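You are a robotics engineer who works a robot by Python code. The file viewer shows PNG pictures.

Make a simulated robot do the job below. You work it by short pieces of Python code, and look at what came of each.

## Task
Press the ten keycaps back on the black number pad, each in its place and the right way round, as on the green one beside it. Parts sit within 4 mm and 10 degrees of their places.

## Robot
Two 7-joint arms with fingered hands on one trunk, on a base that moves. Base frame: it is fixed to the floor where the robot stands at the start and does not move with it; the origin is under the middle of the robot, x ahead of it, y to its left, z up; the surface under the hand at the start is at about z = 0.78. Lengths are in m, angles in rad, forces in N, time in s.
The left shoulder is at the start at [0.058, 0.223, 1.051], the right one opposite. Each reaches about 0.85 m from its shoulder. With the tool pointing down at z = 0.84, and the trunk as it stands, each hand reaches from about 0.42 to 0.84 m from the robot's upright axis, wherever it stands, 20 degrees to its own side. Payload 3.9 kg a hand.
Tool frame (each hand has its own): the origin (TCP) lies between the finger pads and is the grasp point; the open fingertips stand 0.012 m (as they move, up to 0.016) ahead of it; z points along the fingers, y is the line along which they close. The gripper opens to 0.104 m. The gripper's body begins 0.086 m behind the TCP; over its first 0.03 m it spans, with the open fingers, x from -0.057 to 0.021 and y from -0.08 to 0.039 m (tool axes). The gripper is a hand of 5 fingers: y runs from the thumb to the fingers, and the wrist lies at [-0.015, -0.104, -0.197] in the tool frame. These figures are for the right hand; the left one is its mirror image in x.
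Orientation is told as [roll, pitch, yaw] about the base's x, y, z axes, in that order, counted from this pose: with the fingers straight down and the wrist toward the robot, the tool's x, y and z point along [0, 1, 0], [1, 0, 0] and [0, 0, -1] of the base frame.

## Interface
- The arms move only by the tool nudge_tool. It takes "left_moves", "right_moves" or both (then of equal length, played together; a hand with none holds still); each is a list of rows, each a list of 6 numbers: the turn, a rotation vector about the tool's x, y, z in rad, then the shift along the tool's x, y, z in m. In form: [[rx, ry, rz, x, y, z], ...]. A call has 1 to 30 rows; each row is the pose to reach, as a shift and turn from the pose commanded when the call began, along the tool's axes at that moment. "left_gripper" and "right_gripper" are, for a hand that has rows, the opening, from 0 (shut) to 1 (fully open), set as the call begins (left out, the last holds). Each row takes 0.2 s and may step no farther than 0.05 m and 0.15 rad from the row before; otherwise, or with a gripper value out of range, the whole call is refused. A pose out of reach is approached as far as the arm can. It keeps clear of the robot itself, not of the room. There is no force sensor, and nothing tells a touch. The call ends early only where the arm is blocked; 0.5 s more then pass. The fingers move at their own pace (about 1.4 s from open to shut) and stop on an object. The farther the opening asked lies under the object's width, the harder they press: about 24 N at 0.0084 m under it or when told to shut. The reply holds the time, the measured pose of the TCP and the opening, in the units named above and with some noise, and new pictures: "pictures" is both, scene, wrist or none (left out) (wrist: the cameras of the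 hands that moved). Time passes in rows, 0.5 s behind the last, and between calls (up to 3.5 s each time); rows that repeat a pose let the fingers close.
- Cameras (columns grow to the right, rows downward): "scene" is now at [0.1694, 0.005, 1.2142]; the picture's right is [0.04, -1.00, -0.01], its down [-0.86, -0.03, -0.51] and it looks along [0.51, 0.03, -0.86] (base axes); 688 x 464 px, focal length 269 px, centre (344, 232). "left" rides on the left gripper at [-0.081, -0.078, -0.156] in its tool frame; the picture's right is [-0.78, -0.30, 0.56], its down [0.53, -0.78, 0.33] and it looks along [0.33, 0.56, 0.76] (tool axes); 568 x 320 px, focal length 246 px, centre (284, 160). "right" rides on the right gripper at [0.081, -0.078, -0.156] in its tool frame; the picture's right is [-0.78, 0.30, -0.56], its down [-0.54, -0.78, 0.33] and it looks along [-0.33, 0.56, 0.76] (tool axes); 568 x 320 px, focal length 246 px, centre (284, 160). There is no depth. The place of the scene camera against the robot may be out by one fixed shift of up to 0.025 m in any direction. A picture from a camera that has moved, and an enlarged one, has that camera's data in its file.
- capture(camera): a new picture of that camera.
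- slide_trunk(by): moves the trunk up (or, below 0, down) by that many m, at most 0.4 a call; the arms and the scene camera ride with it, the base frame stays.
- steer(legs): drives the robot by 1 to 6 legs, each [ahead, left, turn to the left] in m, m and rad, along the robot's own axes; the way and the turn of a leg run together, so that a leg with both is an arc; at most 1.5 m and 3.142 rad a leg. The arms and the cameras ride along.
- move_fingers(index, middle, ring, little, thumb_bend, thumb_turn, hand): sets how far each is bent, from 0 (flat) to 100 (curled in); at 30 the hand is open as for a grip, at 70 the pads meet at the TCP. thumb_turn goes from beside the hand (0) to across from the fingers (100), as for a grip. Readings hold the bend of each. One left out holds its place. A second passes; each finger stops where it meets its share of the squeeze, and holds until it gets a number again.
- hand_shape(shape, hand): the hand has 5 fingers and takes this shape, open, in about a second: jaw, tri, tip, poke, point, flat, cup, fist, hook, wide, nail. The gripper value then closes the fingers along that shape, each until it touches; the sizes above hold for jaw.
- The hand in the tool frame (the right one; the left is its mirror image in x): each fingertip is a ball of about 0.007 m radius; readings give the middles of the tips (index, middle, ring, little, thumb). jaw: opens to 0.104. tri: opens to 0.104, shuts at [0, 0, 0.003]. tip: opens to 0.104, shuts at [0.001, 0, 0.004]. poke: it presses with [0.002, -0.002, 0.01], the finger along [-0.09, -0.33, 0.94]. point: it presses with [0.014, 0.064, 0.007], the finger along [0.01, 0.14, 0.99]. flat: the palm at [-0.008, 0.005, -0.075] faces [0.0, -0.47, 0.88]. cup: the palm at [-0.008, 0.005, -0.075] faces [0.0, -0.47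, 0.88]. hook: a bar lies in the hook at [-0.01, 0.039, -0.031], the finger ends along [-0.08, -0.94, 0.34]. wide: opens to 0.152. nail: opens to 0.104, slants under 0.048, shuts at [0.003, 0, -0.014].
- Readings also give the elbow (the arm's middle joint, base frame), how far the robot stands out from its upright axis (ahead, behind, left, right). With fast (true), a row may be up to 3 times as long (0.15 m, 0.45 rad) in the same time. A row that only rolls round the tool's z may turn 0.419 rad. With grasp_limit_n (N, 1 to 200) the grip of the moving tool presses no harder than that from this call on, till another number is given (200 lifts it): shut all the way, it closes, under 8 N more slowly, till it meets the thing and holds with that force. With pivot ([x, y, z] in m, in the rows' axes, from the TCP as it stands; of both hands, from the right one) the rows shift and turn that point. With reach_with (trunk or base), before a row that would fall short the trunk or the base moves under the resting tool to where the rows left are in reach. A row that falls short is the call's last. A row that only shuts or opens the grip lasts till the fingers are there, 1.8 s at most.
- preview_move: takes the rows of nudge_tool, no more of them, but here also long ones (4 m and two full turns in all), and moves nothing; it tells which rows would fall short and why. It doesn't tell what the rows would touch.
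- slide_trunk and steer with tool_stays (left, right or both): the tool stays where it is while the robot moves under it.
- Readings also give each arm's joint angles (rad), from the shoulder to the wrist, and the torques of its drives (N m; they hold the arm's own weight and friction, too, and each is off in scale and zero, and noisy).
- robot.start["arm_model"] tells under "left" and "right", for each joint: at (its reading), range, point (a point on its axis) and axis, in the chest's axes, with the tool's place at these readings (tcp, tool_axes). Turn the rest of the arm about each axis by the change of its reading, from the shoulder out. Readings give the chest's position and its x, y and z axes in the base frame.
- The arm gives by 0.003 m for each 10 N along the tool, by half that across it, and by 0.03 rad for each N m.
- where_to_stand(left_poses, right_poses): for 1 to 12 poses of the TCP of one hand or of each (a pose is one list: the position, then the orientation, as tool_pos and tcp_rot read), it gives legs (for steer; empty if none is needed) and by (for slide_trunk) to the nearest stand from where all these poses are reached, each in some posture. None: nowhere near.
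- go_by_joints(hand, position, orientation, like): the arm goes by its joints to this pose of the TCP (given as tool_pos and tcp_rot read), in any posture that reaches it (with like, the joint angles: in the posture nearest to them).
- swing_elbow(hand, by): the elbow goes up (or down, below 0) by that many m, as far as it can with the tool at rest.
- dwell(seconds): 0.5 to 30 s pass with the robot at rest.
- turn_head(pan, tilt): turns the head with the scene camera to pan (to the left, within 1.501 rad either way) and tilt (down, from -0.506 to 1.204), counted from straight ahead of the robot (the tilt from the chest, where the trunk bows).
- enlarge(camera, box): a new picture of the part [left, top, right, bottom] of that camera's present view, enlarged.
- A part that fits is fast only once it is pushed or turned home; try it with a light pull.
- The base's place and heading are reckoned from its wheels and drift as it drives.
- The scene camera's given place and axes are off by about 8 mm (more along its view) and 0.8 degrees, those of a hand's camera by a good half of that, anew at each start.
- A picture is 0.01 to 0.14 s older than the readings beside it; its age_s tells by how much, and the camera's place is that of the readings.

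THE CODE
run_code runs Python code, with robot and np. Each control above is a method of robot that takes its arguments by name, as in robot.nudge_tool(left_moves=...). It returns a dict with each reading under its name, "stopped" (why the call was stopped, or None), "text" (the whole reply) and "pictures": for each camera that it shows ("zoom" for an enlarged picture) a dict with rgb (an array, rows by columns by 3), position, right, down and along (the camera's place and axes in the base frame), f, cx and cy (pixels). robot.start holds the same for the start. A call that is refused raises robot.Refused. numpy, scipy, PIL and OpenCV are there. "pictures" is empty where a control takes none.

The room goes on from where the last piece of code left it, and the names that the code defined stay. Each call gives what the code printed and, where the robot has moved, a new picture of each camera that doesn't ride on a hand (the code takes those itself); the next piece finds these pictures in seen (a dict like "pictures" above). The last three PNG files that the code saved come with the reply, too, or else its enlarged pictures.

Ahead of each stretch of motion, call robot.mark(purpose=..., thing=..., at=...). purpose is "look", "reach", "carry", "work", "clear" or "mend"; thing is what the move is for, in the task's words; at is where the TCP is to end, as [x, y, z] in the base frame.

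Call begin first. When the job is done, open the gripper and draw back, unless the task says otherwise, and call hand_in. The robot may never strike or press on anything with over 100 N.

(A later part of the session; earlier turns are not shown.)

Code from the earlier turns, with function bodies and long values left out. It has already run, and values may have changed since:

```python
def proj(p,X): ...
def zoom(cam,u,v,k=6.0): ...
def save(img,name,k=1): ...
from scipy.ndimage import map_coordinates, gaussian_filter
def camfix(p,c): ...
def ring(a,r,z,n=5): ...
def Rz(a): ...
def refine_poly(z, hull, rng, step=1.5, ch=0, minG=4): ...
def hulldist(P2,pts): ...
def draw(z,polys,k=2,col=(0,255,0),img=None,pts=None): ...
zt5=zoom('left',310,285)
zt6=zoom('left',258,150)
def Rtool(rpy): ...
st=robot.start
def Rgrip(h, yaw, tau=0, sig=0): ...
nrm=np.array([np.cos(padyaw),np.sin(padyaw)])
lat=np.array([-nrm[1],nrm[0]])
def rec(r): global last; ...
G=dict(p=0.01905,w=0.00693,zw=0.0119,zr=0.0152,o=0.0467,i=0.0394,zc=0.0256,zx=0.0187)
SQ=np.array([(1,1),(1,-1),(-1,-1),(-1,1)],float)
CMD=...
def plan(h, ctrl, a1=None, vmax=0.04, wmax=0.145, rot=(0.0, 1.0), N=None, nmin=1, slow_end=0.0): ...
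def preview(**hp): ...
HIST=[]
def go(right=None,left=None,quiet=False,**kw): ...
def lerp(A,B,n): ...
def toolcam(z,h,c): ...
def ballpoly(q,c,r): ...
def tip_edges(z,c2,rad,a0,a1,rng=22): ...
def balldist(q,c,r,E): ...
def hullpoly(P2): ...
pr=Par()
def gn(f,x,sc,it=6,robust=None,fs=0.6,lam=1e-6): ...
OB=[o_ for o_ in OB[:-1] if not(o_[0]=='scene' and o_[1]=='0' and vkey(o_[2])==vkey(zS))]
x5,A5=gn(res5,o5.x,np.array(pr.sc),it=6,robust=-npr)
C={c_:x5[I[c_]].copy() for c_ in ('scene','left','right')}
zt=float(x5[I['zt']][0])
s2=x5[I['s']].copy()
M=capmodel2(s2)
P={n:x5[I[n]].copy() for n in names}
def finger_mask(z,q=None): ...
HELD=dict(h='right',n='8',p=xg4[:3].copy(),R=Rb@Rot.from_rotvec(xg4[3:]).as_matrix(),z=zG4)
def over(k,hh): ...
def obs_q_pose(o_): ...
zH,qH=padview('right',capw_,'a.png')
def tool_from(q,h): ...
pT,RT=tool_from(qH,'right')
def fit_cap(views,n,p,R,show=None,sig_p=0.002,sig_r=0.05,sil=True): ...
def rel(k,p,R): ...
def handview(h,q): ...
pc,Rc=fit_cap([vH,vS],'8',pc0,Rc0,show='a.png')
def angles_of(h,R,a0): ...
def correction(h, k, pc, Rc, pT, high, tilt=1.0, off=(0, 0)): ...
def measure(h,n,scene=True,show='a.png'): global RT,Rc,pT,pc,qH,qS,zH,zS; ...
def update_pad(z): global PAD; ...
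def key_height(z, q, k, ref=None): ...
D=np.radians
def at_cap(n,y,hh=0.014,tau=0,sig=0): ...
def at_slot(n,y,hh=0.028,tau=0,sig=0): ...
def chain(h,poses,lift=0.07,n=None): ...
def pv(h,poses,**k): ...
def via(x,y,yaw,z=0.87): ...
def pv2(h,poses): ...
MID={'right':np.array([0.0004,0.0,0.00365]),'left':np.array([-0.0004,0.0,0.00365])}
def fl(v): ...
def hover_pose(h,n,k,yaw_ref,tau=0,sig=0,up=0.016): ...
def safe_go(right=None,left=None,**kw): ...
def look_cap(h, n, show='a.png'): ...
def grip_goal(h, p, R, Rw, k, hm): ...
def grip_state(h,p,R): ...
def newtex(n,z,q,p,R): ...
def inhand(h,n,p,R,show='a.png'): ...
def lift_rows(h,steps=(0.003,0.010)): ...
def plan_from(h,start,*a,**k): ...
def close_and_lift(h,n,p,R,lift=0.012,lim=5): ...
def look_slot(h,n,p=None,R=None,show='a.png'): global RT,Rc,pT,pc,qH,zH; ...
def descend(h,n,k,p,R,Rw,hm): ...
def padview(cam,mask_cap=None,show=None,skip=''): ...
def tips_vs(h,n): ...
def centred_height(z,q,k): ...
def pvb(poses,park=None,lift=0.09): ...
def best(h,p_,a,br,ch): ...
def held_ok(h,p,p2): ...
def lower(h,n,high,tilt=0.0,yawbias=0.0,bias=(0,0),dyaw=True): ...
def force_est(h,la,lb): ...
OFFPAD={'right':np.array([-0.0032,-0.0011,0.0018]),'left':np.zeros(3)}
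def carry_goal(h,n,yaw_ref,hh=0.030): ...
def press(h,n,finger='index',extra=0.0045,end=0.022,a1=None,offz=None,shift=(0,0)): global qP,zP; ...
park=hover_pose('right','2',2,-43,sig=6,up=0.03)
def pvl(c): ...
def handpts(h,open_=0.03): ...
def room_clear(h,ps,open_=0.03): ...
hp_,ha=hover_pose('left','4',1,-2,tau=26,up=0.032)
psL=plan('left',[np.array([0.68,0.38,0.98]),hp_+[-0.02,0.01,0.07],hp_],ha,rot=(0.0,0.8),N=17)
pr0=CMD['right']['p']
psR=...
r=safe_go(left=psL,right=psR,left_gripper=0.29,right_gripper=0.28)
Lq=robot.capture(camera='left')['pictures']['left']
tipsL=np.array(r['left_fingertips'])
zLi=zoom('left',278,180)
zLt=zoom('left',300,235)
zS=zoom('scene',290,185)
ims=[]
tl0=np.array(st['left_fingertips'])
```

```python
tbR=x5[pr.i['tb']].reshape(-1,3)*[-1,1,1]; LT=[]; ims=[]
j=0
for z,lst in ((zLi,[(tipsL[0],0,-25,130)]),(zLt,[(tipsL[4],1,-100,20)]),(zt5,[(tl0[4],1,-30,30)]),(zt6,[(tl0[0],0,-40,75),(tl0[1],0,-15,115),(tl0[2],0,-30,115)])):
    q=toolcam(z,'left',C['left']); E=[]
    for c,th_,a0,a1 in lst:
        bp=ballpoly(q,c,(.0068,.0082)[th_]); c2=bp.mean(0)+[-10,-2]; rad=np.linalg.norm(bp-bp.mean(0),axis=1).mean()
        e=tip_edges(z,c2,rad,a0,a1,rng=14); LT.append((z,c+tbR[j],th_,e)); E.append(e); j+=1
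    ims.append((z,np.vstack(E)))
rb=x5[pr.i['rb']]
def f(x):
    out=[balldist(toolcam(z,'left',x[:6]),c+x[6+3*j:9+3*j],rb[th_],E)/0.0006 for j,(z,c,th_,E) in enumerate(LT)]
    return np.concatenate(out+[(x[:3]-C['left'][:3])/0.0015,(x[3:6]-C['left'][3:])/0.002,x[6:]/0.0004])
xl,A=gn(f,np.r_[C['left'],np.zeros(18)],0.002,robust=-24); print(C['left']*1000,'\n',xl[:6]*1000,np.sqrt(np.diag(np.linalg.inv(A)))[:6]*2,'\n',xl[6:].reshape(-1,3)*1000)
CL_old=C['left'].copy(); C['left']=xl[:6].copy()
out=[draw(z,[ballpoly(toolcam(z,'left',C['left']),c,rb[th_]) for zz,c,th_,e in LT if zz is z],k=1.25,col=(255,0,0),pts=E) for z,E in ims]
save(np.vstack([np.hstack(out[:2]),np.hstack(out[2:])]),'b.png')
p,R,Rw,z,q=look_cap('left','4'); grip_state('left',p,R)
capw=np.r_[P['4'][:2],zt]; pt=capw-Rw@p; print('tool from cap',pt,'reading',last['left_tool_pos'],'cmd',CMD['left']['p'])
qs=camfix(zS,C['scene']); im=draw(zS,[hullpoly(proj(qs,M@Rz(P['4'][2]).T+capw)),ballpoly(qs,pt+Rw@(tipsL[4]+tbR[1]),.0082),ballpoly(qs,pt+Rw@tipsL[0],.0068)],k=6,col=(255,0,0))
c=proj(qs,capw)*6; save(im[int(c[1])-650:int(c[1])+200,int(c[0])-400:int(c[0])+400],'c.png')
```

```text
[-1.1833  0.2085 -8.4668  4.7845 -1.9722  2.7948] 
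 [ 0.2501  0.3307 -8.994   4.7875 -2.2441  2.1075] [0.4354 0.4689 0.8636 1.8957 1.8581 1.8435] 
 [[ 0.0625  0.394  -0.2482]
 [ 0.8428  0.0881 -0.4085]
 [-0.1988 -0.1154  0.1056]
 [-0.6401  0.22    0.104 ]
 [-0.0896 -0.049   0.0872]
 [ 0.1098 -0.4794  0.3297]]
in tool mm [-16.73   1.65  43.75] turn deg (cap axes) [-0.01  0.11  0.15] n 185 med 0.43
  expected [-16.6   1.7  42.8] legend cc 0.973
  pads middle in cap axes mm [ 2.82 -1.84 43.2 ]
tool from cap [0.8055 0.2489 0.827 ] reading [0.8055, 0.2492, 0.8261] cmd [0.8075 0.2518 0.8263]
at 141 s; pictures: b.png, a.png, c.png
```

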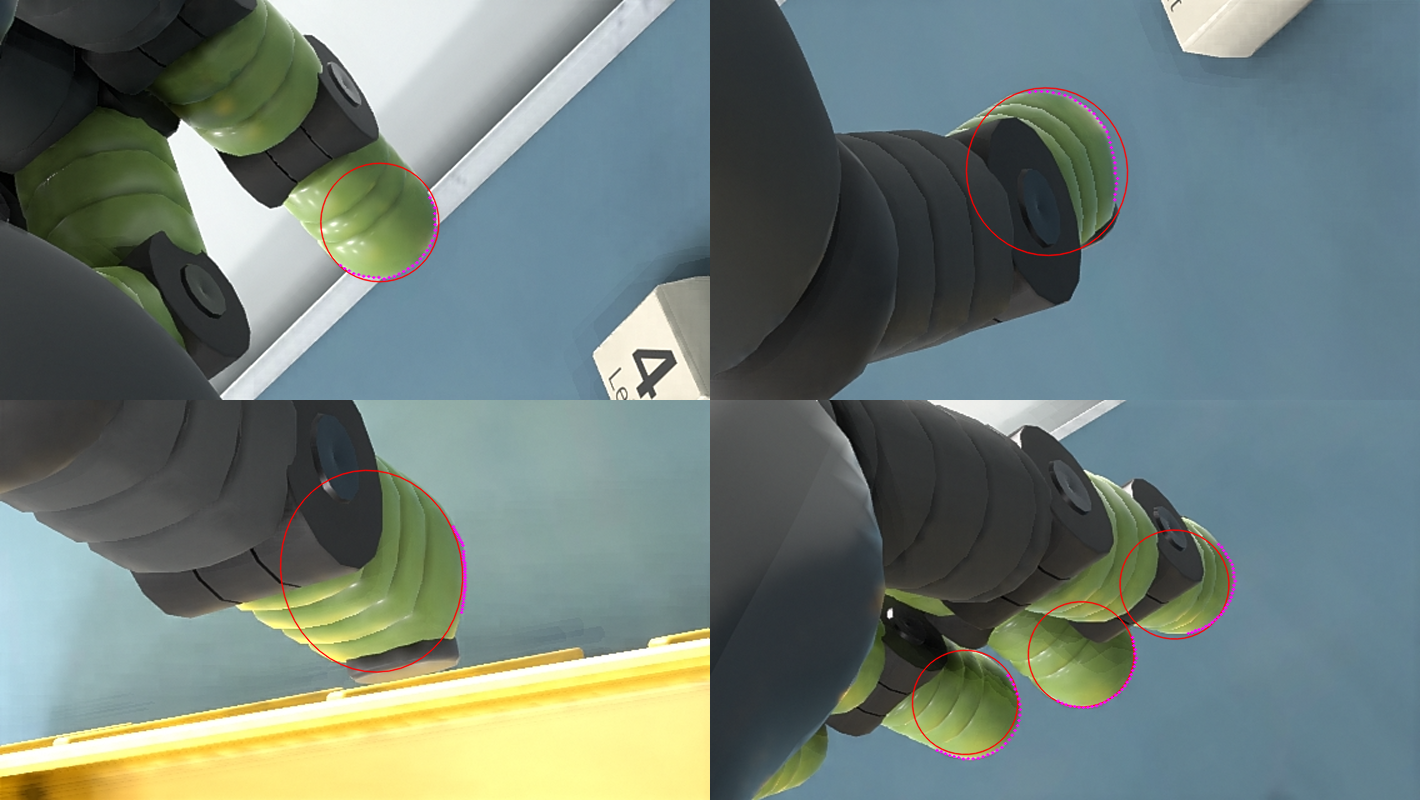

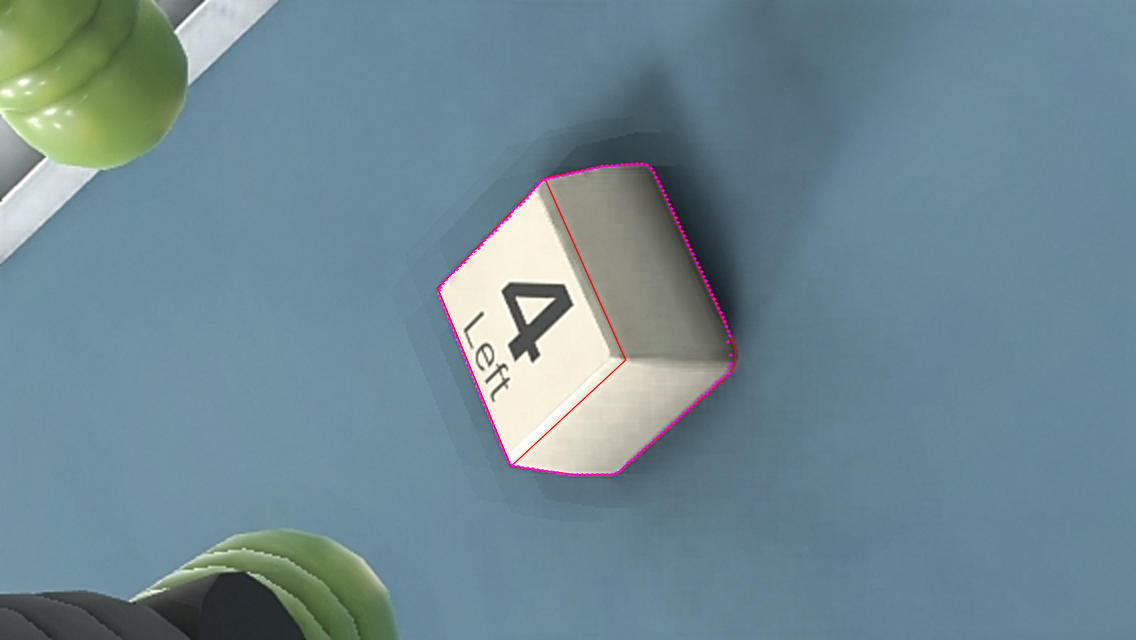

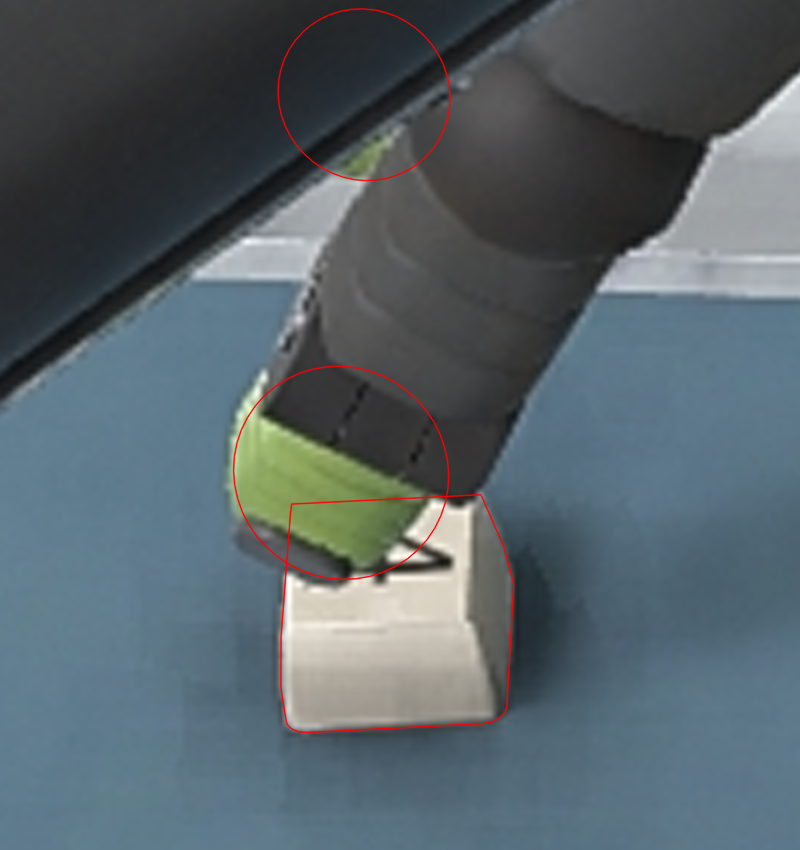

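```python
E4=refine_poly(z,hullpoly(proj(q,M@R.T+p))-0.5,3.0,step=2.5)
VIEWS=[(q,E4,p,R)]
for o_ in OB:
    if o_[0]!='scene' and (o_[4]==1 or (o_[0],o_[1]) in (('left','7'),('left','5'),('left','4'),('right','4'),('right','8'),('left','2'))):
        zz,qq,pp,RR=obs_q_pose(o_); VIEWS.append((qq,o_[3],pp,RR))
zs4=zoom('scene',265,316); qs4=camfix(zs4,C['scene'])
print(len(VIEWS))
def capmodel3(s):
    a0,r0,a1,r1,h1,a2,r2,h2,a3,h3=s
    return np.vstack([ring(a0,r0,0),ring(a1,r1,h1),ring(a2,r2,h2),np.c_[SQ*a3,np.full(4,h3)]])
s3=np.array([s2[0],s2[1],s2[2],s2[3],s2[7],0.0078,0.0008,0.0096,0.0073,0.0104])
def f(x):
    Mm=capmodel3(x[:10]); out=[]; pri=[]
    for j,(qq,E,pp,RR) in enumerate(VIEWS):
        d=x[10+4*j:14+4*j]; out.append(hulldist(proj(qq,Mm@(RR@Rz(d[3])).T+pp+d[:3]),E)); pri.append(d[:3]/0.0007)
    return np.concatenate(out+pri+[(x[:10]-s3)/np.array([.00003,.0003,.0003,.0005,.001,.0005,.0005,.0007,.0004,.0001])])
x,A=gn(f,np.r_[s3,np.zeros(4*len(VIEWS))],np.r_[np.full(10,.001),np.tile([.001,.001,.001,.02],len(VIEWS))],it=8,robust=-(10+3*len(VIEWS)),fs=0.3)
print((x[:10]*1000).round(2)); print((x[10:].reshape(-1,4)[:,:3]*1000).round(2)); r_=f(x); print(np.median(np.abs(r_[:len(E4)])),np.median(np.abs(r_[len(E4):-(10+3*len(VIEWS))])))
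M_old=M.copy(); M3=capmodel3(x[:10]); s3=x[:10].copy()
```

```text
14
[ 9.05  1.79  8.84  1.42  3.71  7.89  0.53  9.52  7.22 10.41]
[[-0.03  0.01  0.03]
 [ 0.03 -0.02 -0.06]
 [-0.01  0.   -0.07]
 [-0.05  0.05  0.09]
 [-0.02  0.01 -0.02]
 [ 0.02 -0.01 -0.01]
 [-0.   -0.01 -0.09]
 [-0.03  0.03  0.01]
 [ 0.    0.01  0.  ]
 [-0.    0.    0.02]
 [-0.02  0.02 -0.  ]
 [ 0.05  0.06  0.1 ]
 [-0.03 -0.08 -0.12]
 [ 0.03 -0.02 -0.13]]
0.25404340084753585 0.08487579875540519
at 141 s; pictures: 694_zoom.png
```

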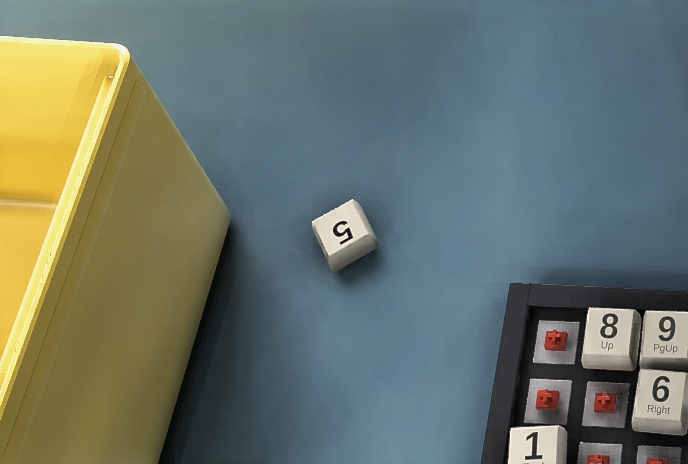

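```python
M=M3; MID['left']=np.array([-0.0002,0,0.00365])
p,R,Rw,z,q=look_cap('left','4'); grip_state('left',p,R)
gp,ga=grip_goal('left',p,R,Rw,1,0.0099)
print(np.degrees(ga),room_clear('left',[(gp,ga)]))
go(left=plan('left',[gp+[0,0,0.016],gp],ga,vmax=0.012,rot=(0,0.6),nmin=3))
print(force_est('left',HIST[-2][2],HIST[-1][2]))
p,R,Rw,z,q=look_cap('left','4'); e=grip_state('left',p,R)
save(zoom('scene',290,190)['rgb'],'b.png',1.5)
```

```text
in tool mm [-16.8    1.63  43.7 ] turn deg (cap axes) [-0.01  0.07  0.29] n 183 med 0.24
  expected [-16.6   1.7  42.8] legend cc 0.973
  pads middle in cap axes mm [ 2.59 -1.82 43.27]
[-2.0237 26.      0.    ] (np.float64(0.021), np.float64(0.098))
left t 142.2 rows 5 cmd [0.8094 0.2543 0.793 ] [-2. 26.  0.] err mm [ 0.4 -2.6  0.7] mrad [ 0. -1. -1.] gap 0.029 tips [-0.0004, 0.0211, 0.0038] [0.0, -0.0234, 0.0031] 
   q [1.173, 0.024, -1.134, 0.562, 0.223, -1.157, 0.691] chest [0.0854, 0.1955, 1.1706]
(array([-0.3,  0. ,  0.4]), np.float64(0.2))
in tool mm [-5.81 -0.81 11.88] turn deg (cap axes) [ 0.04  0.09 -0.12] n 168 med 0.13
  expected [-4.7 -2.4 12.5] legend cc 0.964
  pads middle in cap axes mm [-1.45  0.8   9.86]
at 142 s; pictures: scene, a.png, b.png
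```

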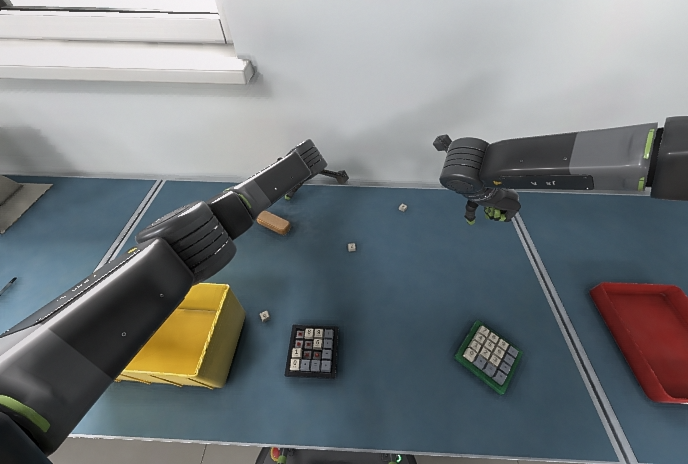

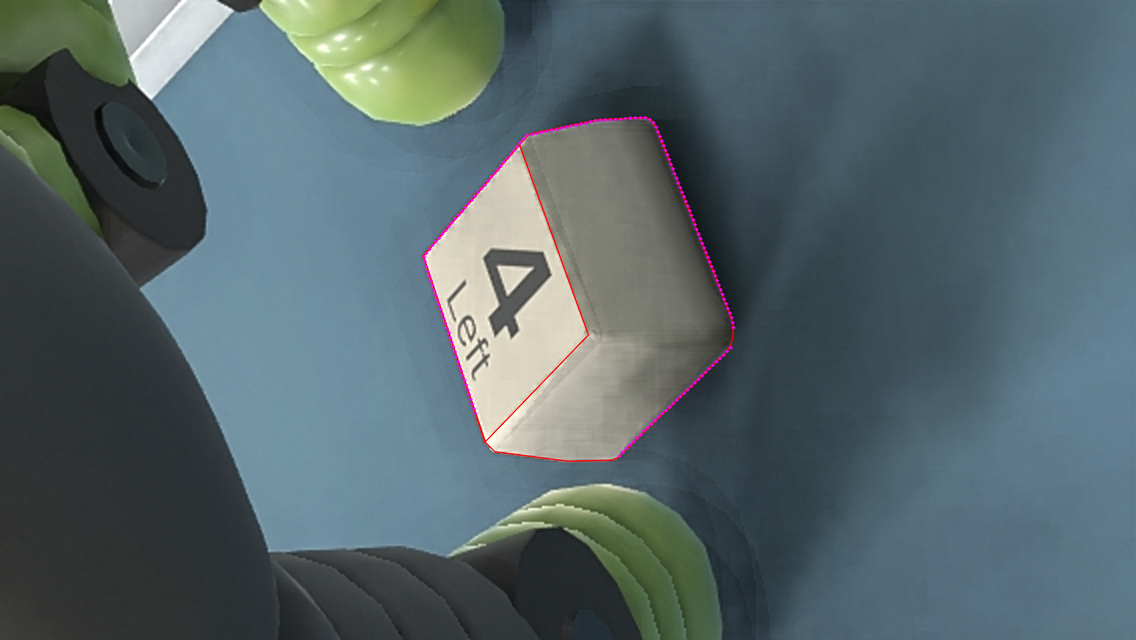

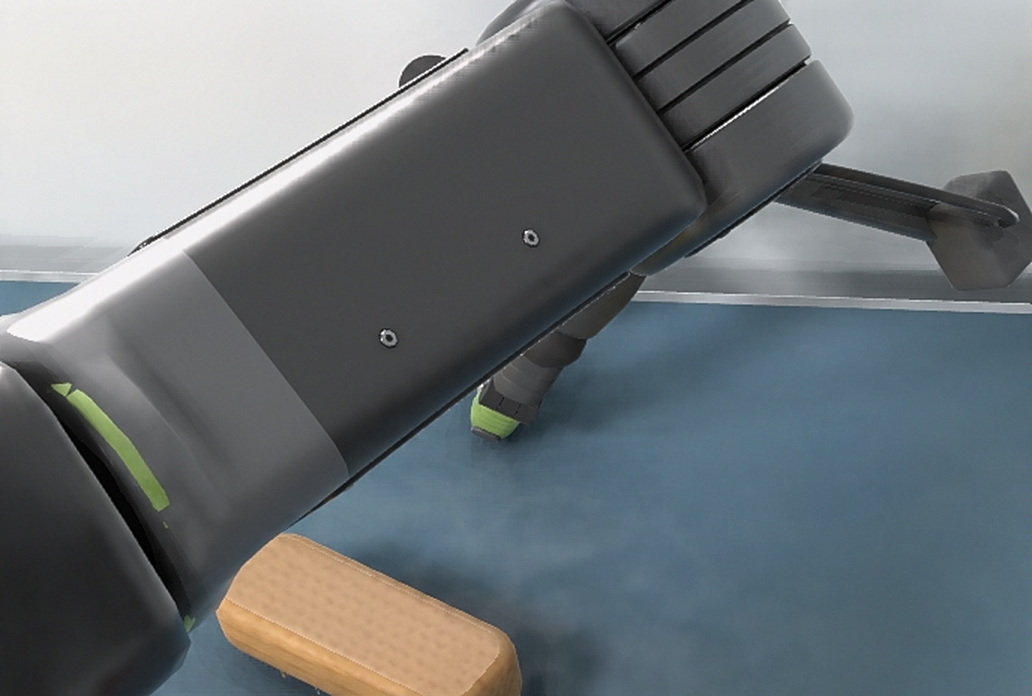

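```python
newtex('4',z,q,p,R)
gp=CMD['left']['p']+Rw@R@np.array([0.0019,-0.0005,-0.0004])
go(left=[(gp,CMD['left']['a'])],quiet=True)
p,R,Rw,z,q=look_cap('left','4'); e=grip_state('left',p,R)
if 8.8<e[2]*1000<10.3 and np.abs(e[:2]).max()<0.0013:
    robot.mark(purpose='carry',thing='keycap 4',at=fl(over('4',G['zb']+0.014)))
    p2,R2=close_and_lift('left','4',p,R)
```

```text
in tool mm [-3.73  0.08 12.33] turn deg (cap axes) [0.02 0.09 0.11] n 161 med 0.14
  expected [-4.4 -0.9 12.1] legend cc 0.997
  pads middle in cap axes mm [ 0.62 -0.08  9.35]
closed: gap 0.0059 [-0.002, 0.0104, 0.0055] [0.0001, -0.0158, 0.0027] [65.0, 97.0, 99.0, 100.0, 65.0, 100.0]
  legend cc [0.99] px err [np.float64(0.04)] edges [20]
  in tool [-4.1  -2.55 13.38] turned deg [-1.  -0.1 -1.7] lean [ 0.9 -0.1]
  pads middle in cap axes mm [ 0.67  2.38 10.51]
lifted: gap 0.0067 [-0.002, 0.0104, 0.0055] [0.0001, -0.0158, 0.0027] [66.0, 100.0, 100.0, 100.0, 65.0, 100.0]
  legend cc [0.988] px err [np.float64(0.06)] edges [54]
  in tool [-4.55 -3.26 12.99] turned deg [-1.2 -0.3 -0.6] lean [2.2 0.1]
  pads middle in cap axes mm [ 0.08  2.86 10.42]
at 146 s; pictures: scene, a.png, b.png, c.png
```

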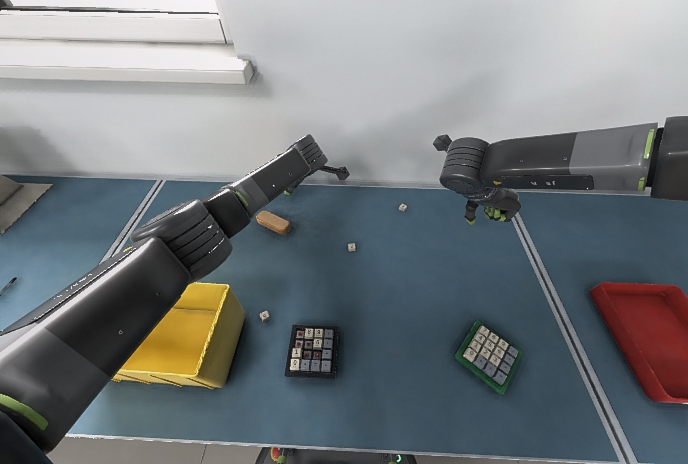

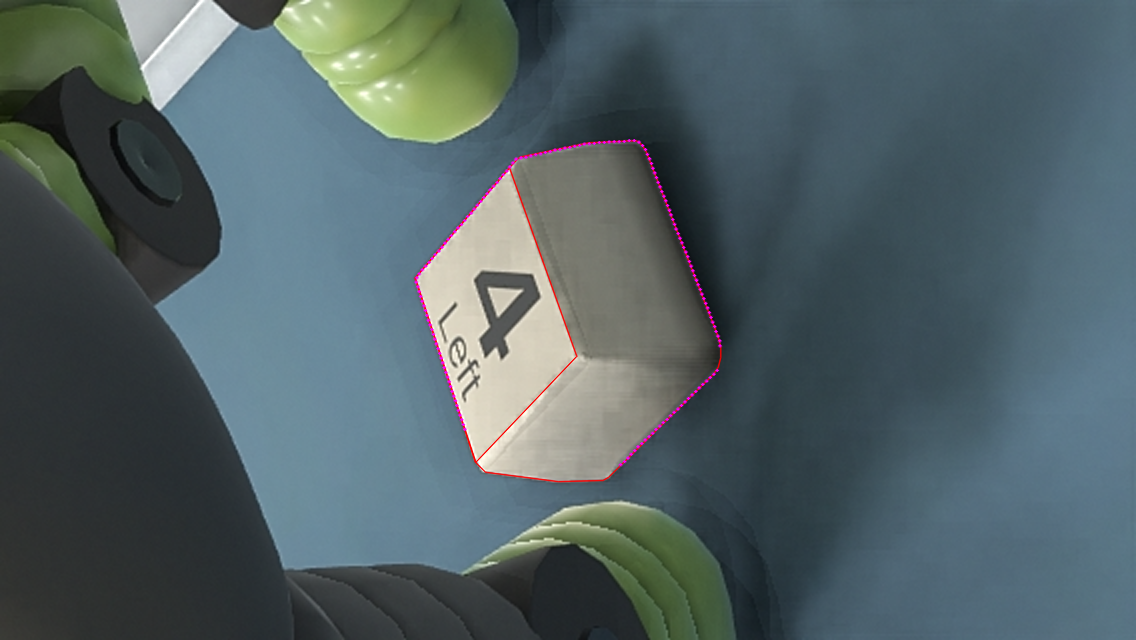

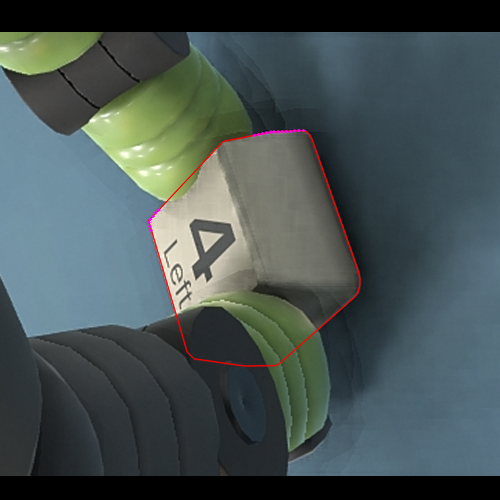

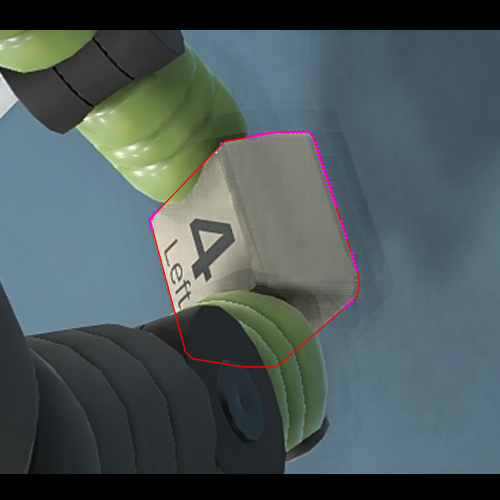

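```python
def sil_edges(z,q,p,R,rng,mask):
    im=gaussian_filter(z['rgb'].astype(float),(0.7,0.7,0)); hp=hullpoly(proj(q,M@R.T+p)); c=hp.mean(0); out=[]; ts=np.arange(-rng,rng+.01,.25)
    for A,B in zip(hp,np.roll(hp,-1,0)):
        L=np.linalg.norm(B-A); t=(B-A)/L; nn=np.array([t[1],-t[0]]); nn*=np.sign(nn@(A-c))
        for s_ in np.arange(min(L/2,1.5),L,3.0):
            pp=A+t*s_+ts[:,None]*nn-0.5
            if pp.min()<5 or pp[:,0].max()>im.shape[1]-6 or pp[:,1].max()>im.shape[0]-6: continue
            if mask[int(pp[len(ts)//2,1]),int(pp[len(ts)//2,0])]: continue
            pr_=np.stack([map_coordinates(im[...,k],[pp[:,1],pp[:,0]],order=1) for k in range(3)],1); d=np.linalg.norm(gaussian_filter(np.gradient(pr_,ts,axis=0),(2,0)),axis=1); i=d.argmax()
            if i<1 or i>len(ts)-2 or d[i]<8: continue
            a=im[int(round(pp[i,1]-3*nn[1])),int(round(pp[i,0]-3*nn[0]))]
            if not(a[0]-a[2]>-6 and abs(a[0]-a[1])<25 and a[0]>55): continue
            out.append(pp[i]+0.5)
    return np.array(out).reshape(-1,2)
p2,R2=inhand('left','4',p2,R2,show='b.png')
OFFPAD['left']=np.array([-0.001,-0.002,0.0005])
tg,aP=carry_goal('left','4',80,hh=0.032); p0=CMD['left']['p']
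ps=plan('left',[p0+[-0.01,0.0,0.09],np.array([0.55,0.22,0.89]),tg+[0.0,-0.0,0.06],tg],aP,rot=(0.15,0.88),vmax=0.036); print(len(ps),np.degrees(aP))
print([round(float(p_[0][2]-zt),3) for p_ in ps if 0.62<p_[0][0]<0.78])
r=safe_go(left=ps)
e,a=measure('left','4',scene=False); tips_vs('left','4'); save(zH['rgb'],'c.png',1.2)
```

```text
legend cc [0.988] px err [np.float64(0.07)] edges [66]
  in tool [-4.57 -3.28 12.96] turned deg [-0. -0.  0.] lean [2.2 0.1]
  pads middle in cap axes mm [ 0.06  2.87 10.4 ]
16 [83.1581 26.      0.    ]
[0.072, 0.084, 0.091, 0.096, 0.099]
left t 149.8 rows 16 cmd [0.3736 0.2344 0.8255] [83.2 26.   0. ] err mm [-2.8 -1.   1.4] mrad [-3. -0. -5.] gap 0.0082 tips [-0.002, 0.0104, 0.0055] [-0.0012, -0.0161, 0.0034] 
   q [1.707, 0.065, -2.197, 1.792, 1.993, -1.58, 3.016] chest [0.084, 0.1942, 1.1716]
left pad view: n 226 med 0.38 legends px {'/': 0.3, '*': 0.3, '-': 0.3, '+': 0.5, '=': 1.0, '8': 0.7, '6': 0.4, '9': 0.1} corr [-1.2 -0.2  1.3  2.5  5.   1.9]
  legend cc [0.996] px err [np.float64(0.08)] edges [66]
  cap 4 vs seat (up,left,high) mm [-0.95  0.2  16.24] turn deg [-3.53 -0.85  3.  ]
  in tool [-5.57 -3.22 12.93] tool-cmd mm [-2.87 -1.56  1.3 ] tool-reading [-0.09 -0.56 -0.08]
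  ball bottoms over the table mm: index 33.8 thumb 34.7 (key tops 26.6); tips x -0.002 -0.0012
at 150 s; pictures: scene, b.png, a.png, c.png
```

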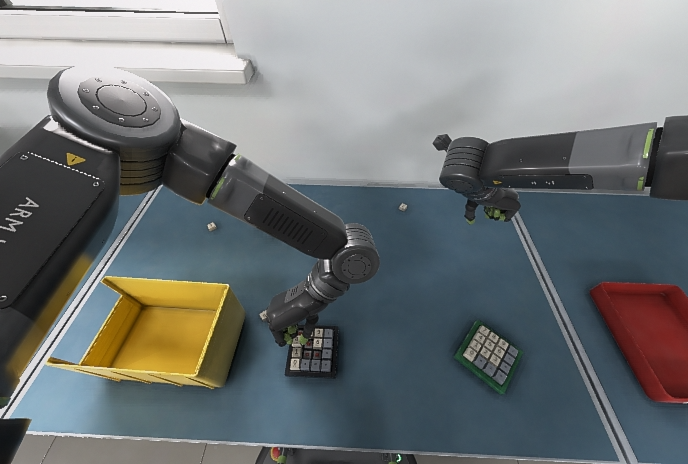

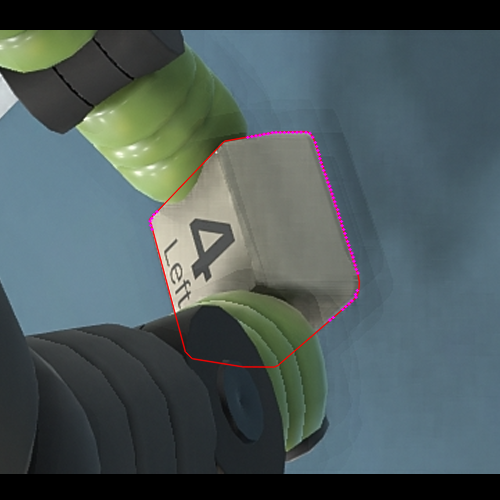

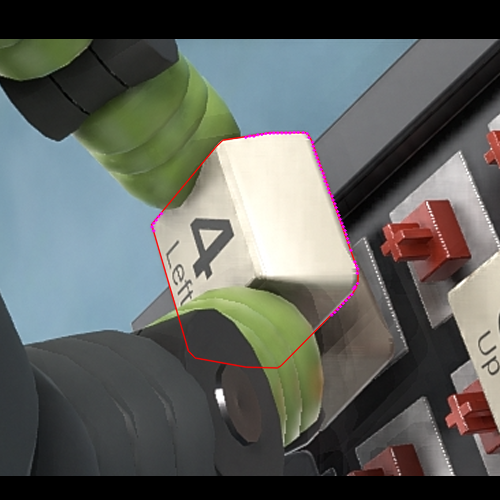

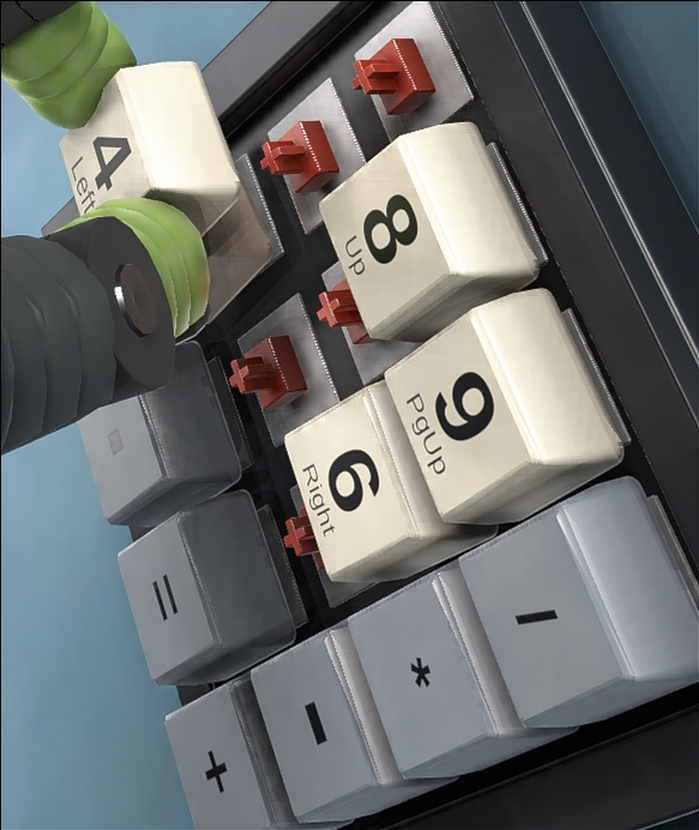

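```python
save(zoom('scene',305,345)['rgb'],'b.png',1.5)
gp,ga=correction('left','4',pc,Rc,pT,0.0045,tilt=0.8); print(np.degrees(ga)); print(preview(left=[(gp,ga)])[:300])
lower('left','4',0.0045,tilt=0.8)
e,a=measure('left','4',scene=False); tips_vs('left','4'); print(last['left_joint angles'],force_est('left',HIST[-2][2],HIST[-1][2]))
zS,qS=padview('scene'); save(draw(zS,[hullpoly(proj(qS,M@Rc.T+pc))],k=3,col=(255,0,0))[200:1100,400:1600],'c.png')
```

```text
[81.5614 26.5859  3.1685]
every row is in reach
left fingertips at the last pose, as now bent (base frame): [[0.376, 0.242, 0.81], [0.392, 0.224, 0.869], [0.379, 0.223, 0.883], [0.371, 0.222, 0.894], [0.371, 0.216, 0.811]]
step mm [  1.1  -1.1 -11.6] deg [-1.6  0.6  3.2]
left pad view: n 131 med 0.51 legends px {'/': 0.3, '*': 0.4, '-': 0.6, '+': 0.8, '=': 1.3, '8': 0.9, '6': 0.5, '9': 0.2} corr [-3.  -0.4  0.   1.4  5.7 -0.4]
  legend cc [0.997] px err [np.float64(0.05)] edges [57]
  cap 4 vs seat (up,left,high) mm [ 1.4  -0.17  4.44] turn deg [-0.88 -0.38  0.46]
  in tool [-5.72 -3.38 12.67] tool-cmd mm [-1.81 -1.73  1.07] tool-reading [-0.03 -0.65  1.59]
  ball bottoms over the table mm: index 22.5 thumb 22.1 (key tops 26.6); tips x -0.002 -0.0012
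[1.674, 0.009, -2.222, 1.731, 1.981, -1.616, 2.99] (array([0. , 0. , 0.6]), np.float64(0.6))
scene pad view: n 112 med 0.22 legends px {'/': 0.1, '*': 0.1, '-': 0.1, '+': 0.1, '=': 0.2, '0': 0.3, '1': 0.1, '6': 0.3, '9': 0.1} corr [-0.   0.2  0.2 -0.1 -0.1 -0.1]
at 151 s; pictures: scene, b.png, a.png, c.png
```

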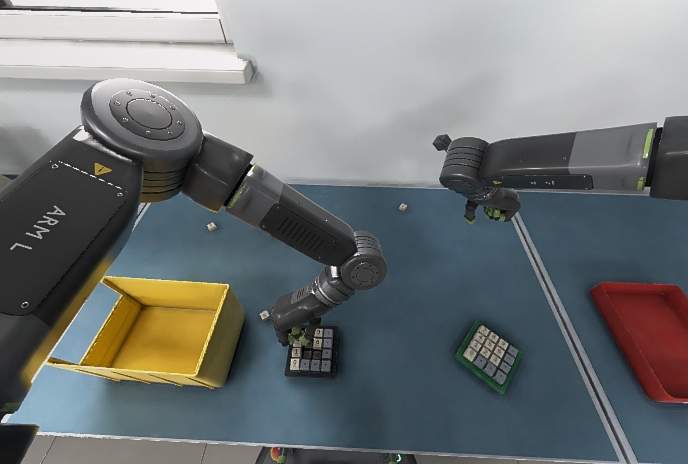

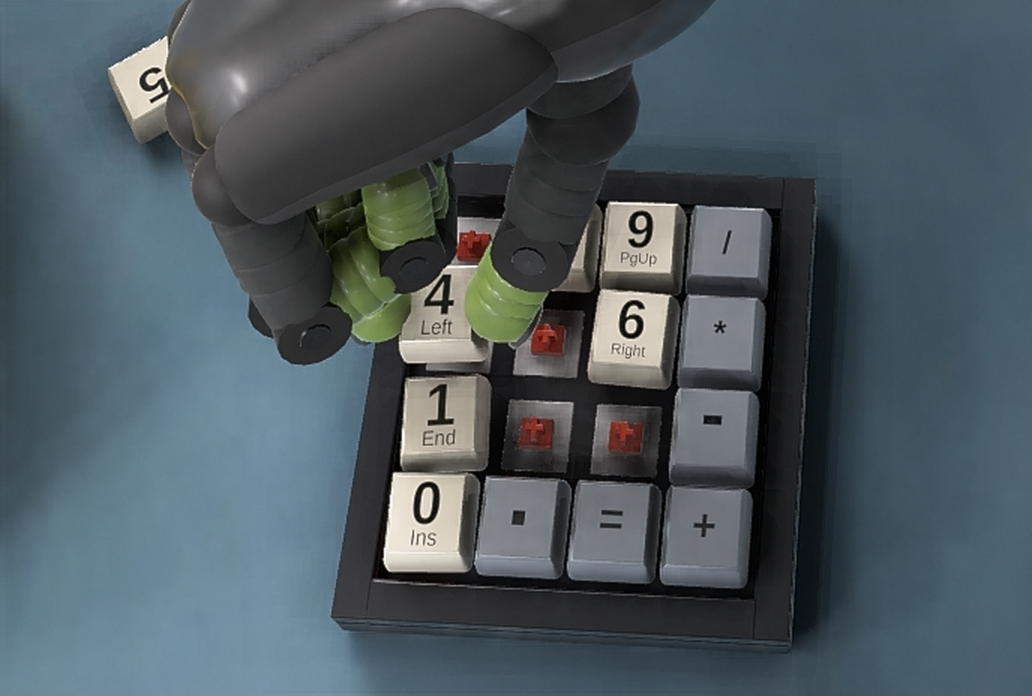

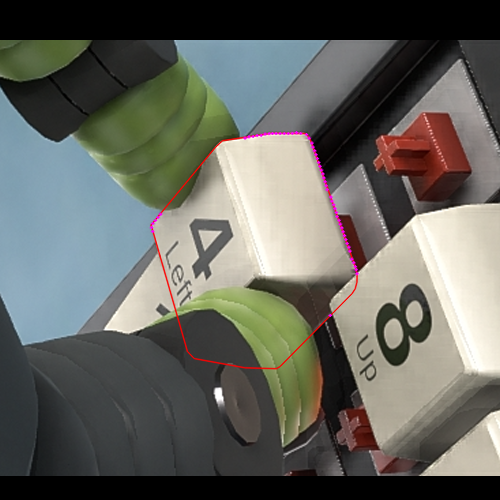

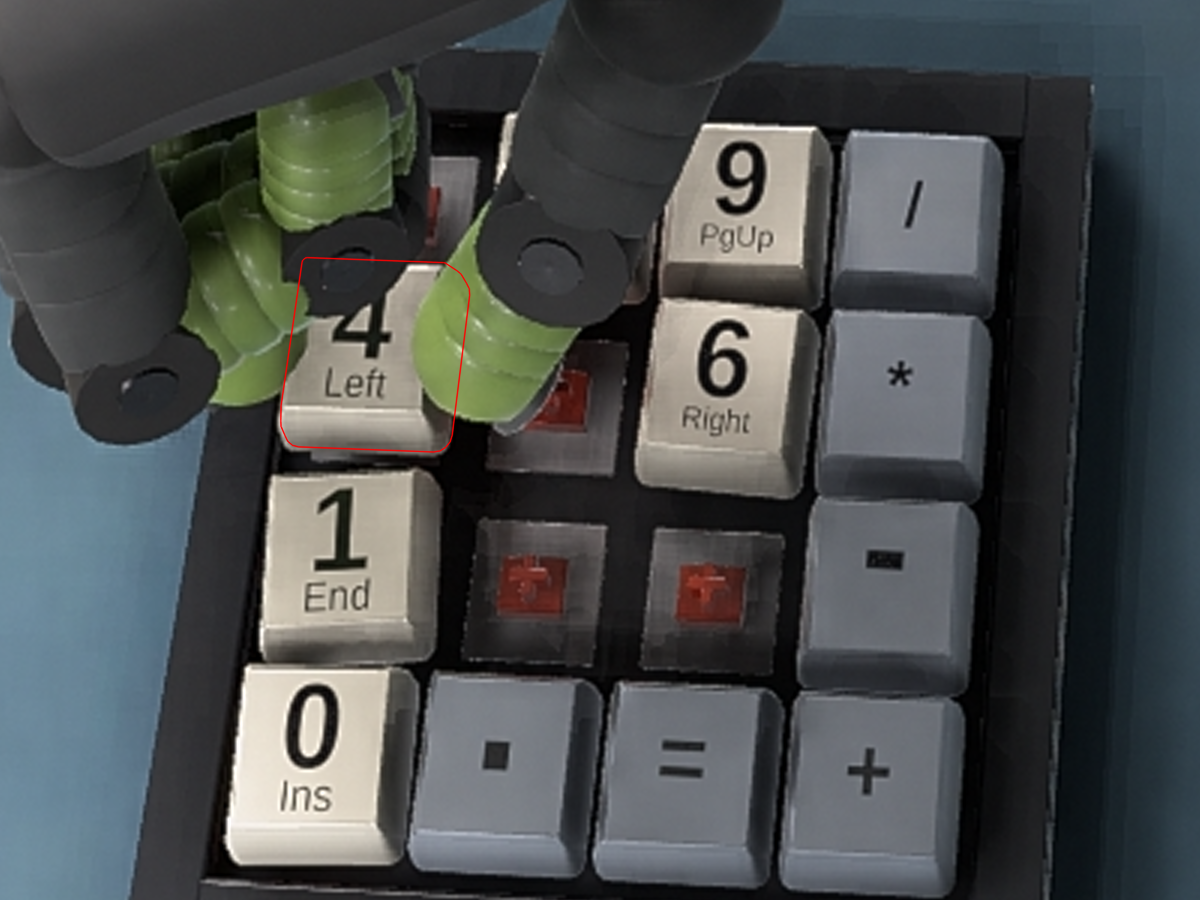

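```python
def measure2(h,n,show='a.png'):
    global zH,qH,zS,qS,pT,RT,pc,Rc
    capw_=(M@HELD['R'].T+HELD['p'])@Rtool(last[h+'_tcp_rot']).T+last[h+'_tool_pos']
    zH,qH=padview(h,capw_); pT,RT=tool_from(qH,h); zS,qS=padview('scene',capw_)
    views=[handview(h,qH),(zS,qS,finger_mask(zS))]
    pc,Rc=fit_cap(views,n,pT+RT@HELD['p'],RT@HELD['R'],show=show); e,a=rel(n,pc,Rc)
    HELD['p']=RT.T@(pc-pT); HELD['R']=RT.T@Rc
    print('  in tool',(HELD['p']*1000).round(2),'tool-cmd mm',((pT-CMD[h]['p'])*1000).round(2)); return e,a
e,a=measure2('left','4',show='b.png')
lower('left','4',0.0022,dyaw=False,bias=(-0.0003,0))
e,a=measure2('left','4'); tips_vs('left','4'); print(force_est('left',HIST[-2][2],HIST[-1][2]))
```

```text
left pad view: n 131 med 0.49 legends px {'/': 0.3, '*': 0.4, '-': 0.6, '+': 0.8, '=': 1.3, '8': 0.9, '6': 0.5, '9': 0.1} corr [-3.  -0.4  0.   1.4  5.7 -0.4]
scene pad view: n 110 med 0.21 legends px {'/': 0.1, '*': 0.1, '-': 0.1, '+': 0.1, '=': 0.2, '0': 0.3, '1': 0.1, '6': 0.3, '9': 0.1} corr [-0.   0.2  0.2 -0.1 -0.  -0.1]
  legend cc [0.997, 0.814] px err [np.float64(0.11), np.float64(0.44)] edges [57, 26]
  cap 4 vs seat (up,left,high) mm [1.07 0.03 4.22] turn deg [-0.74 -0.19  0.51]
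  in tool [-5.53 -3.2  13.01] tool-cmd mm [-1.81 -1.73  1.07]
step mm [-1.3  0.2 -2. ] deg [0. 0. 0.]
left pad view: n 131 med 0.43 legends px {'/': 0.4, '*': 0.4, '-': 0.6, '+': 0.9, '=': 1.5, '8': 0.9, '6': 0.5, '9': 0.2} corr [-1.3 -0.2 -0.3  1.9  6.5  1.9]
scene pad view: n 109 med 0.19 legends px {'/': 0.1, '*': 0.1, '-': 0.1, '+': 0.1, '=': 0.2, '0': 0.4, '1': 0.1, '6': 0.3, '9': 0.1} corr [-0.   0.2  0.2 -0.1 -0.  -0.1]
  legend cc [0.996, None] px err [np.float64(0.08), None] edges [53, 21]
  cap 4 vs seat (up,left,high) mm [-0.39 -0.02  3.42] turn deg [-0.78 -0.32  0.53]
  in tool [-5.45 -3.11 13.19] tool-cmd mm [-1.8  -1.84  2.42]
  ball bottoms over the table mm: index 21.8 thumb 21.4 (key tops 26.6); tips x -0.002 -0.0012
(array([ 0.2, -0.3,  0.4]), np.float64(0.2))
at 151 s; pictures: scene, b.png, a.png
```

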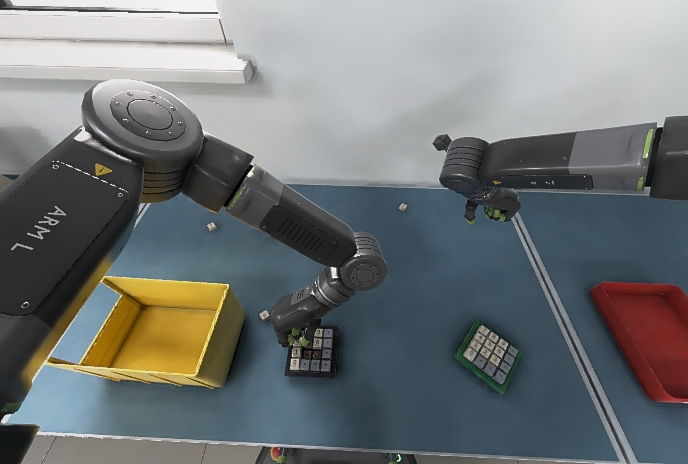

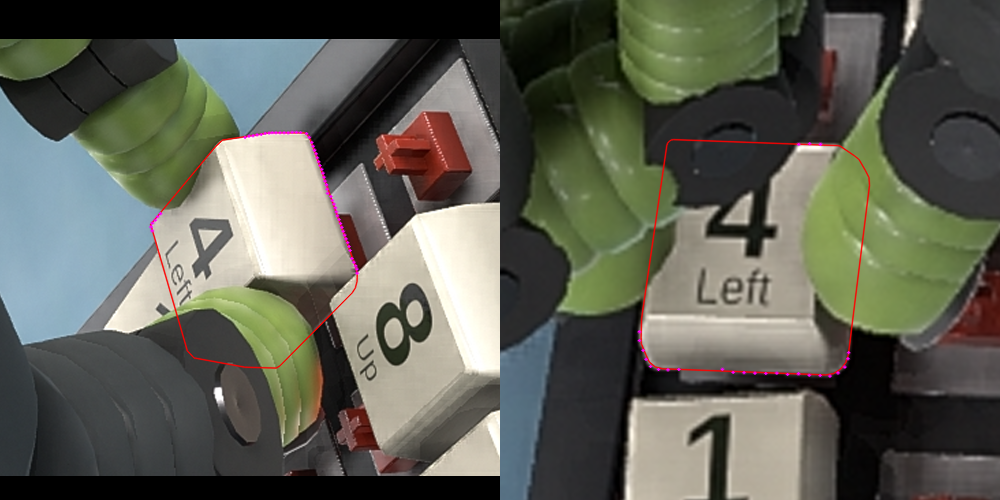

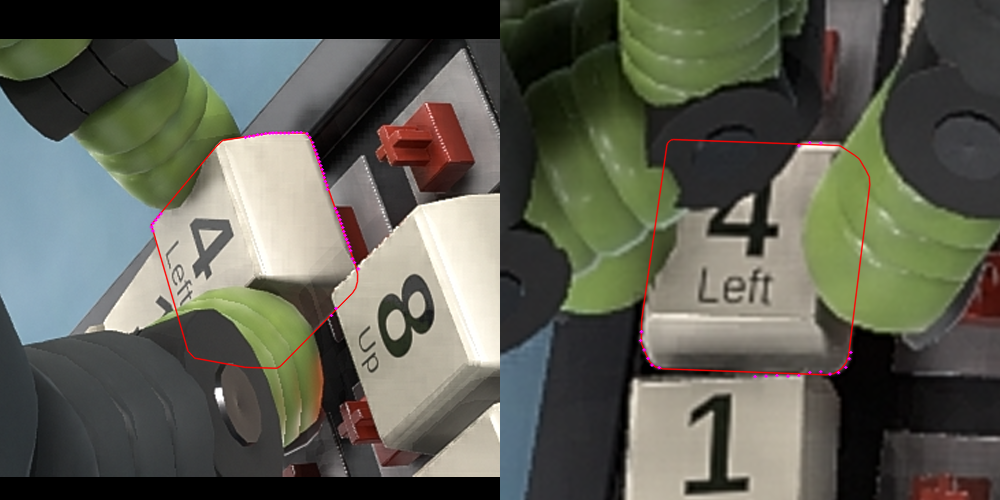

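```python
import inspect
names=[k for k,v in globals().items() if callable(v) and getattr(v,'__module__',None) in ('__main__',None,globals().get('__name__')) and not k.startswith('_')]
e,a=measure('left','4',scene=False); tips_vs('left','4')
z=robot.capture(camera='scene')['pictures']['scene']; save(z['rgb'],'b.png',1.5)
z=robot.capture(camera='left')['pictures']['left']; save(z['rgb'],'c.png',1.5)
```

```text
left pad view: n 128 med 0.44 legends px {'/': 0.4, '*': 0.4, '-': 0.6, '+': 0.9, '=': 1.5, '8': 0.9, '6': 0.5, '9': 0.1} corr [-1.2 -0.3 -0.3  1.8  6.3  2. ]
  legend cc [0.997] px err [np.float64(0.05)] edges [53]
  cap 4 vs seat (up,left,high) mm [ 0.02 -0.27  3.73] turn deg [-0.84 -0.4   0.47]
  in tool [-5.69 -3.35 12.72] tool-cmd mm [-1.81 -1.83  2.42] tool-reading [-0.27  0.23  0.82]
  ball bottoms over the table mm: index 21.8 thumb 21.4 (key tops 26.6); tips x -0.002 -0.0012
at 151 s; pictures: a.png, b.png, c.png
```

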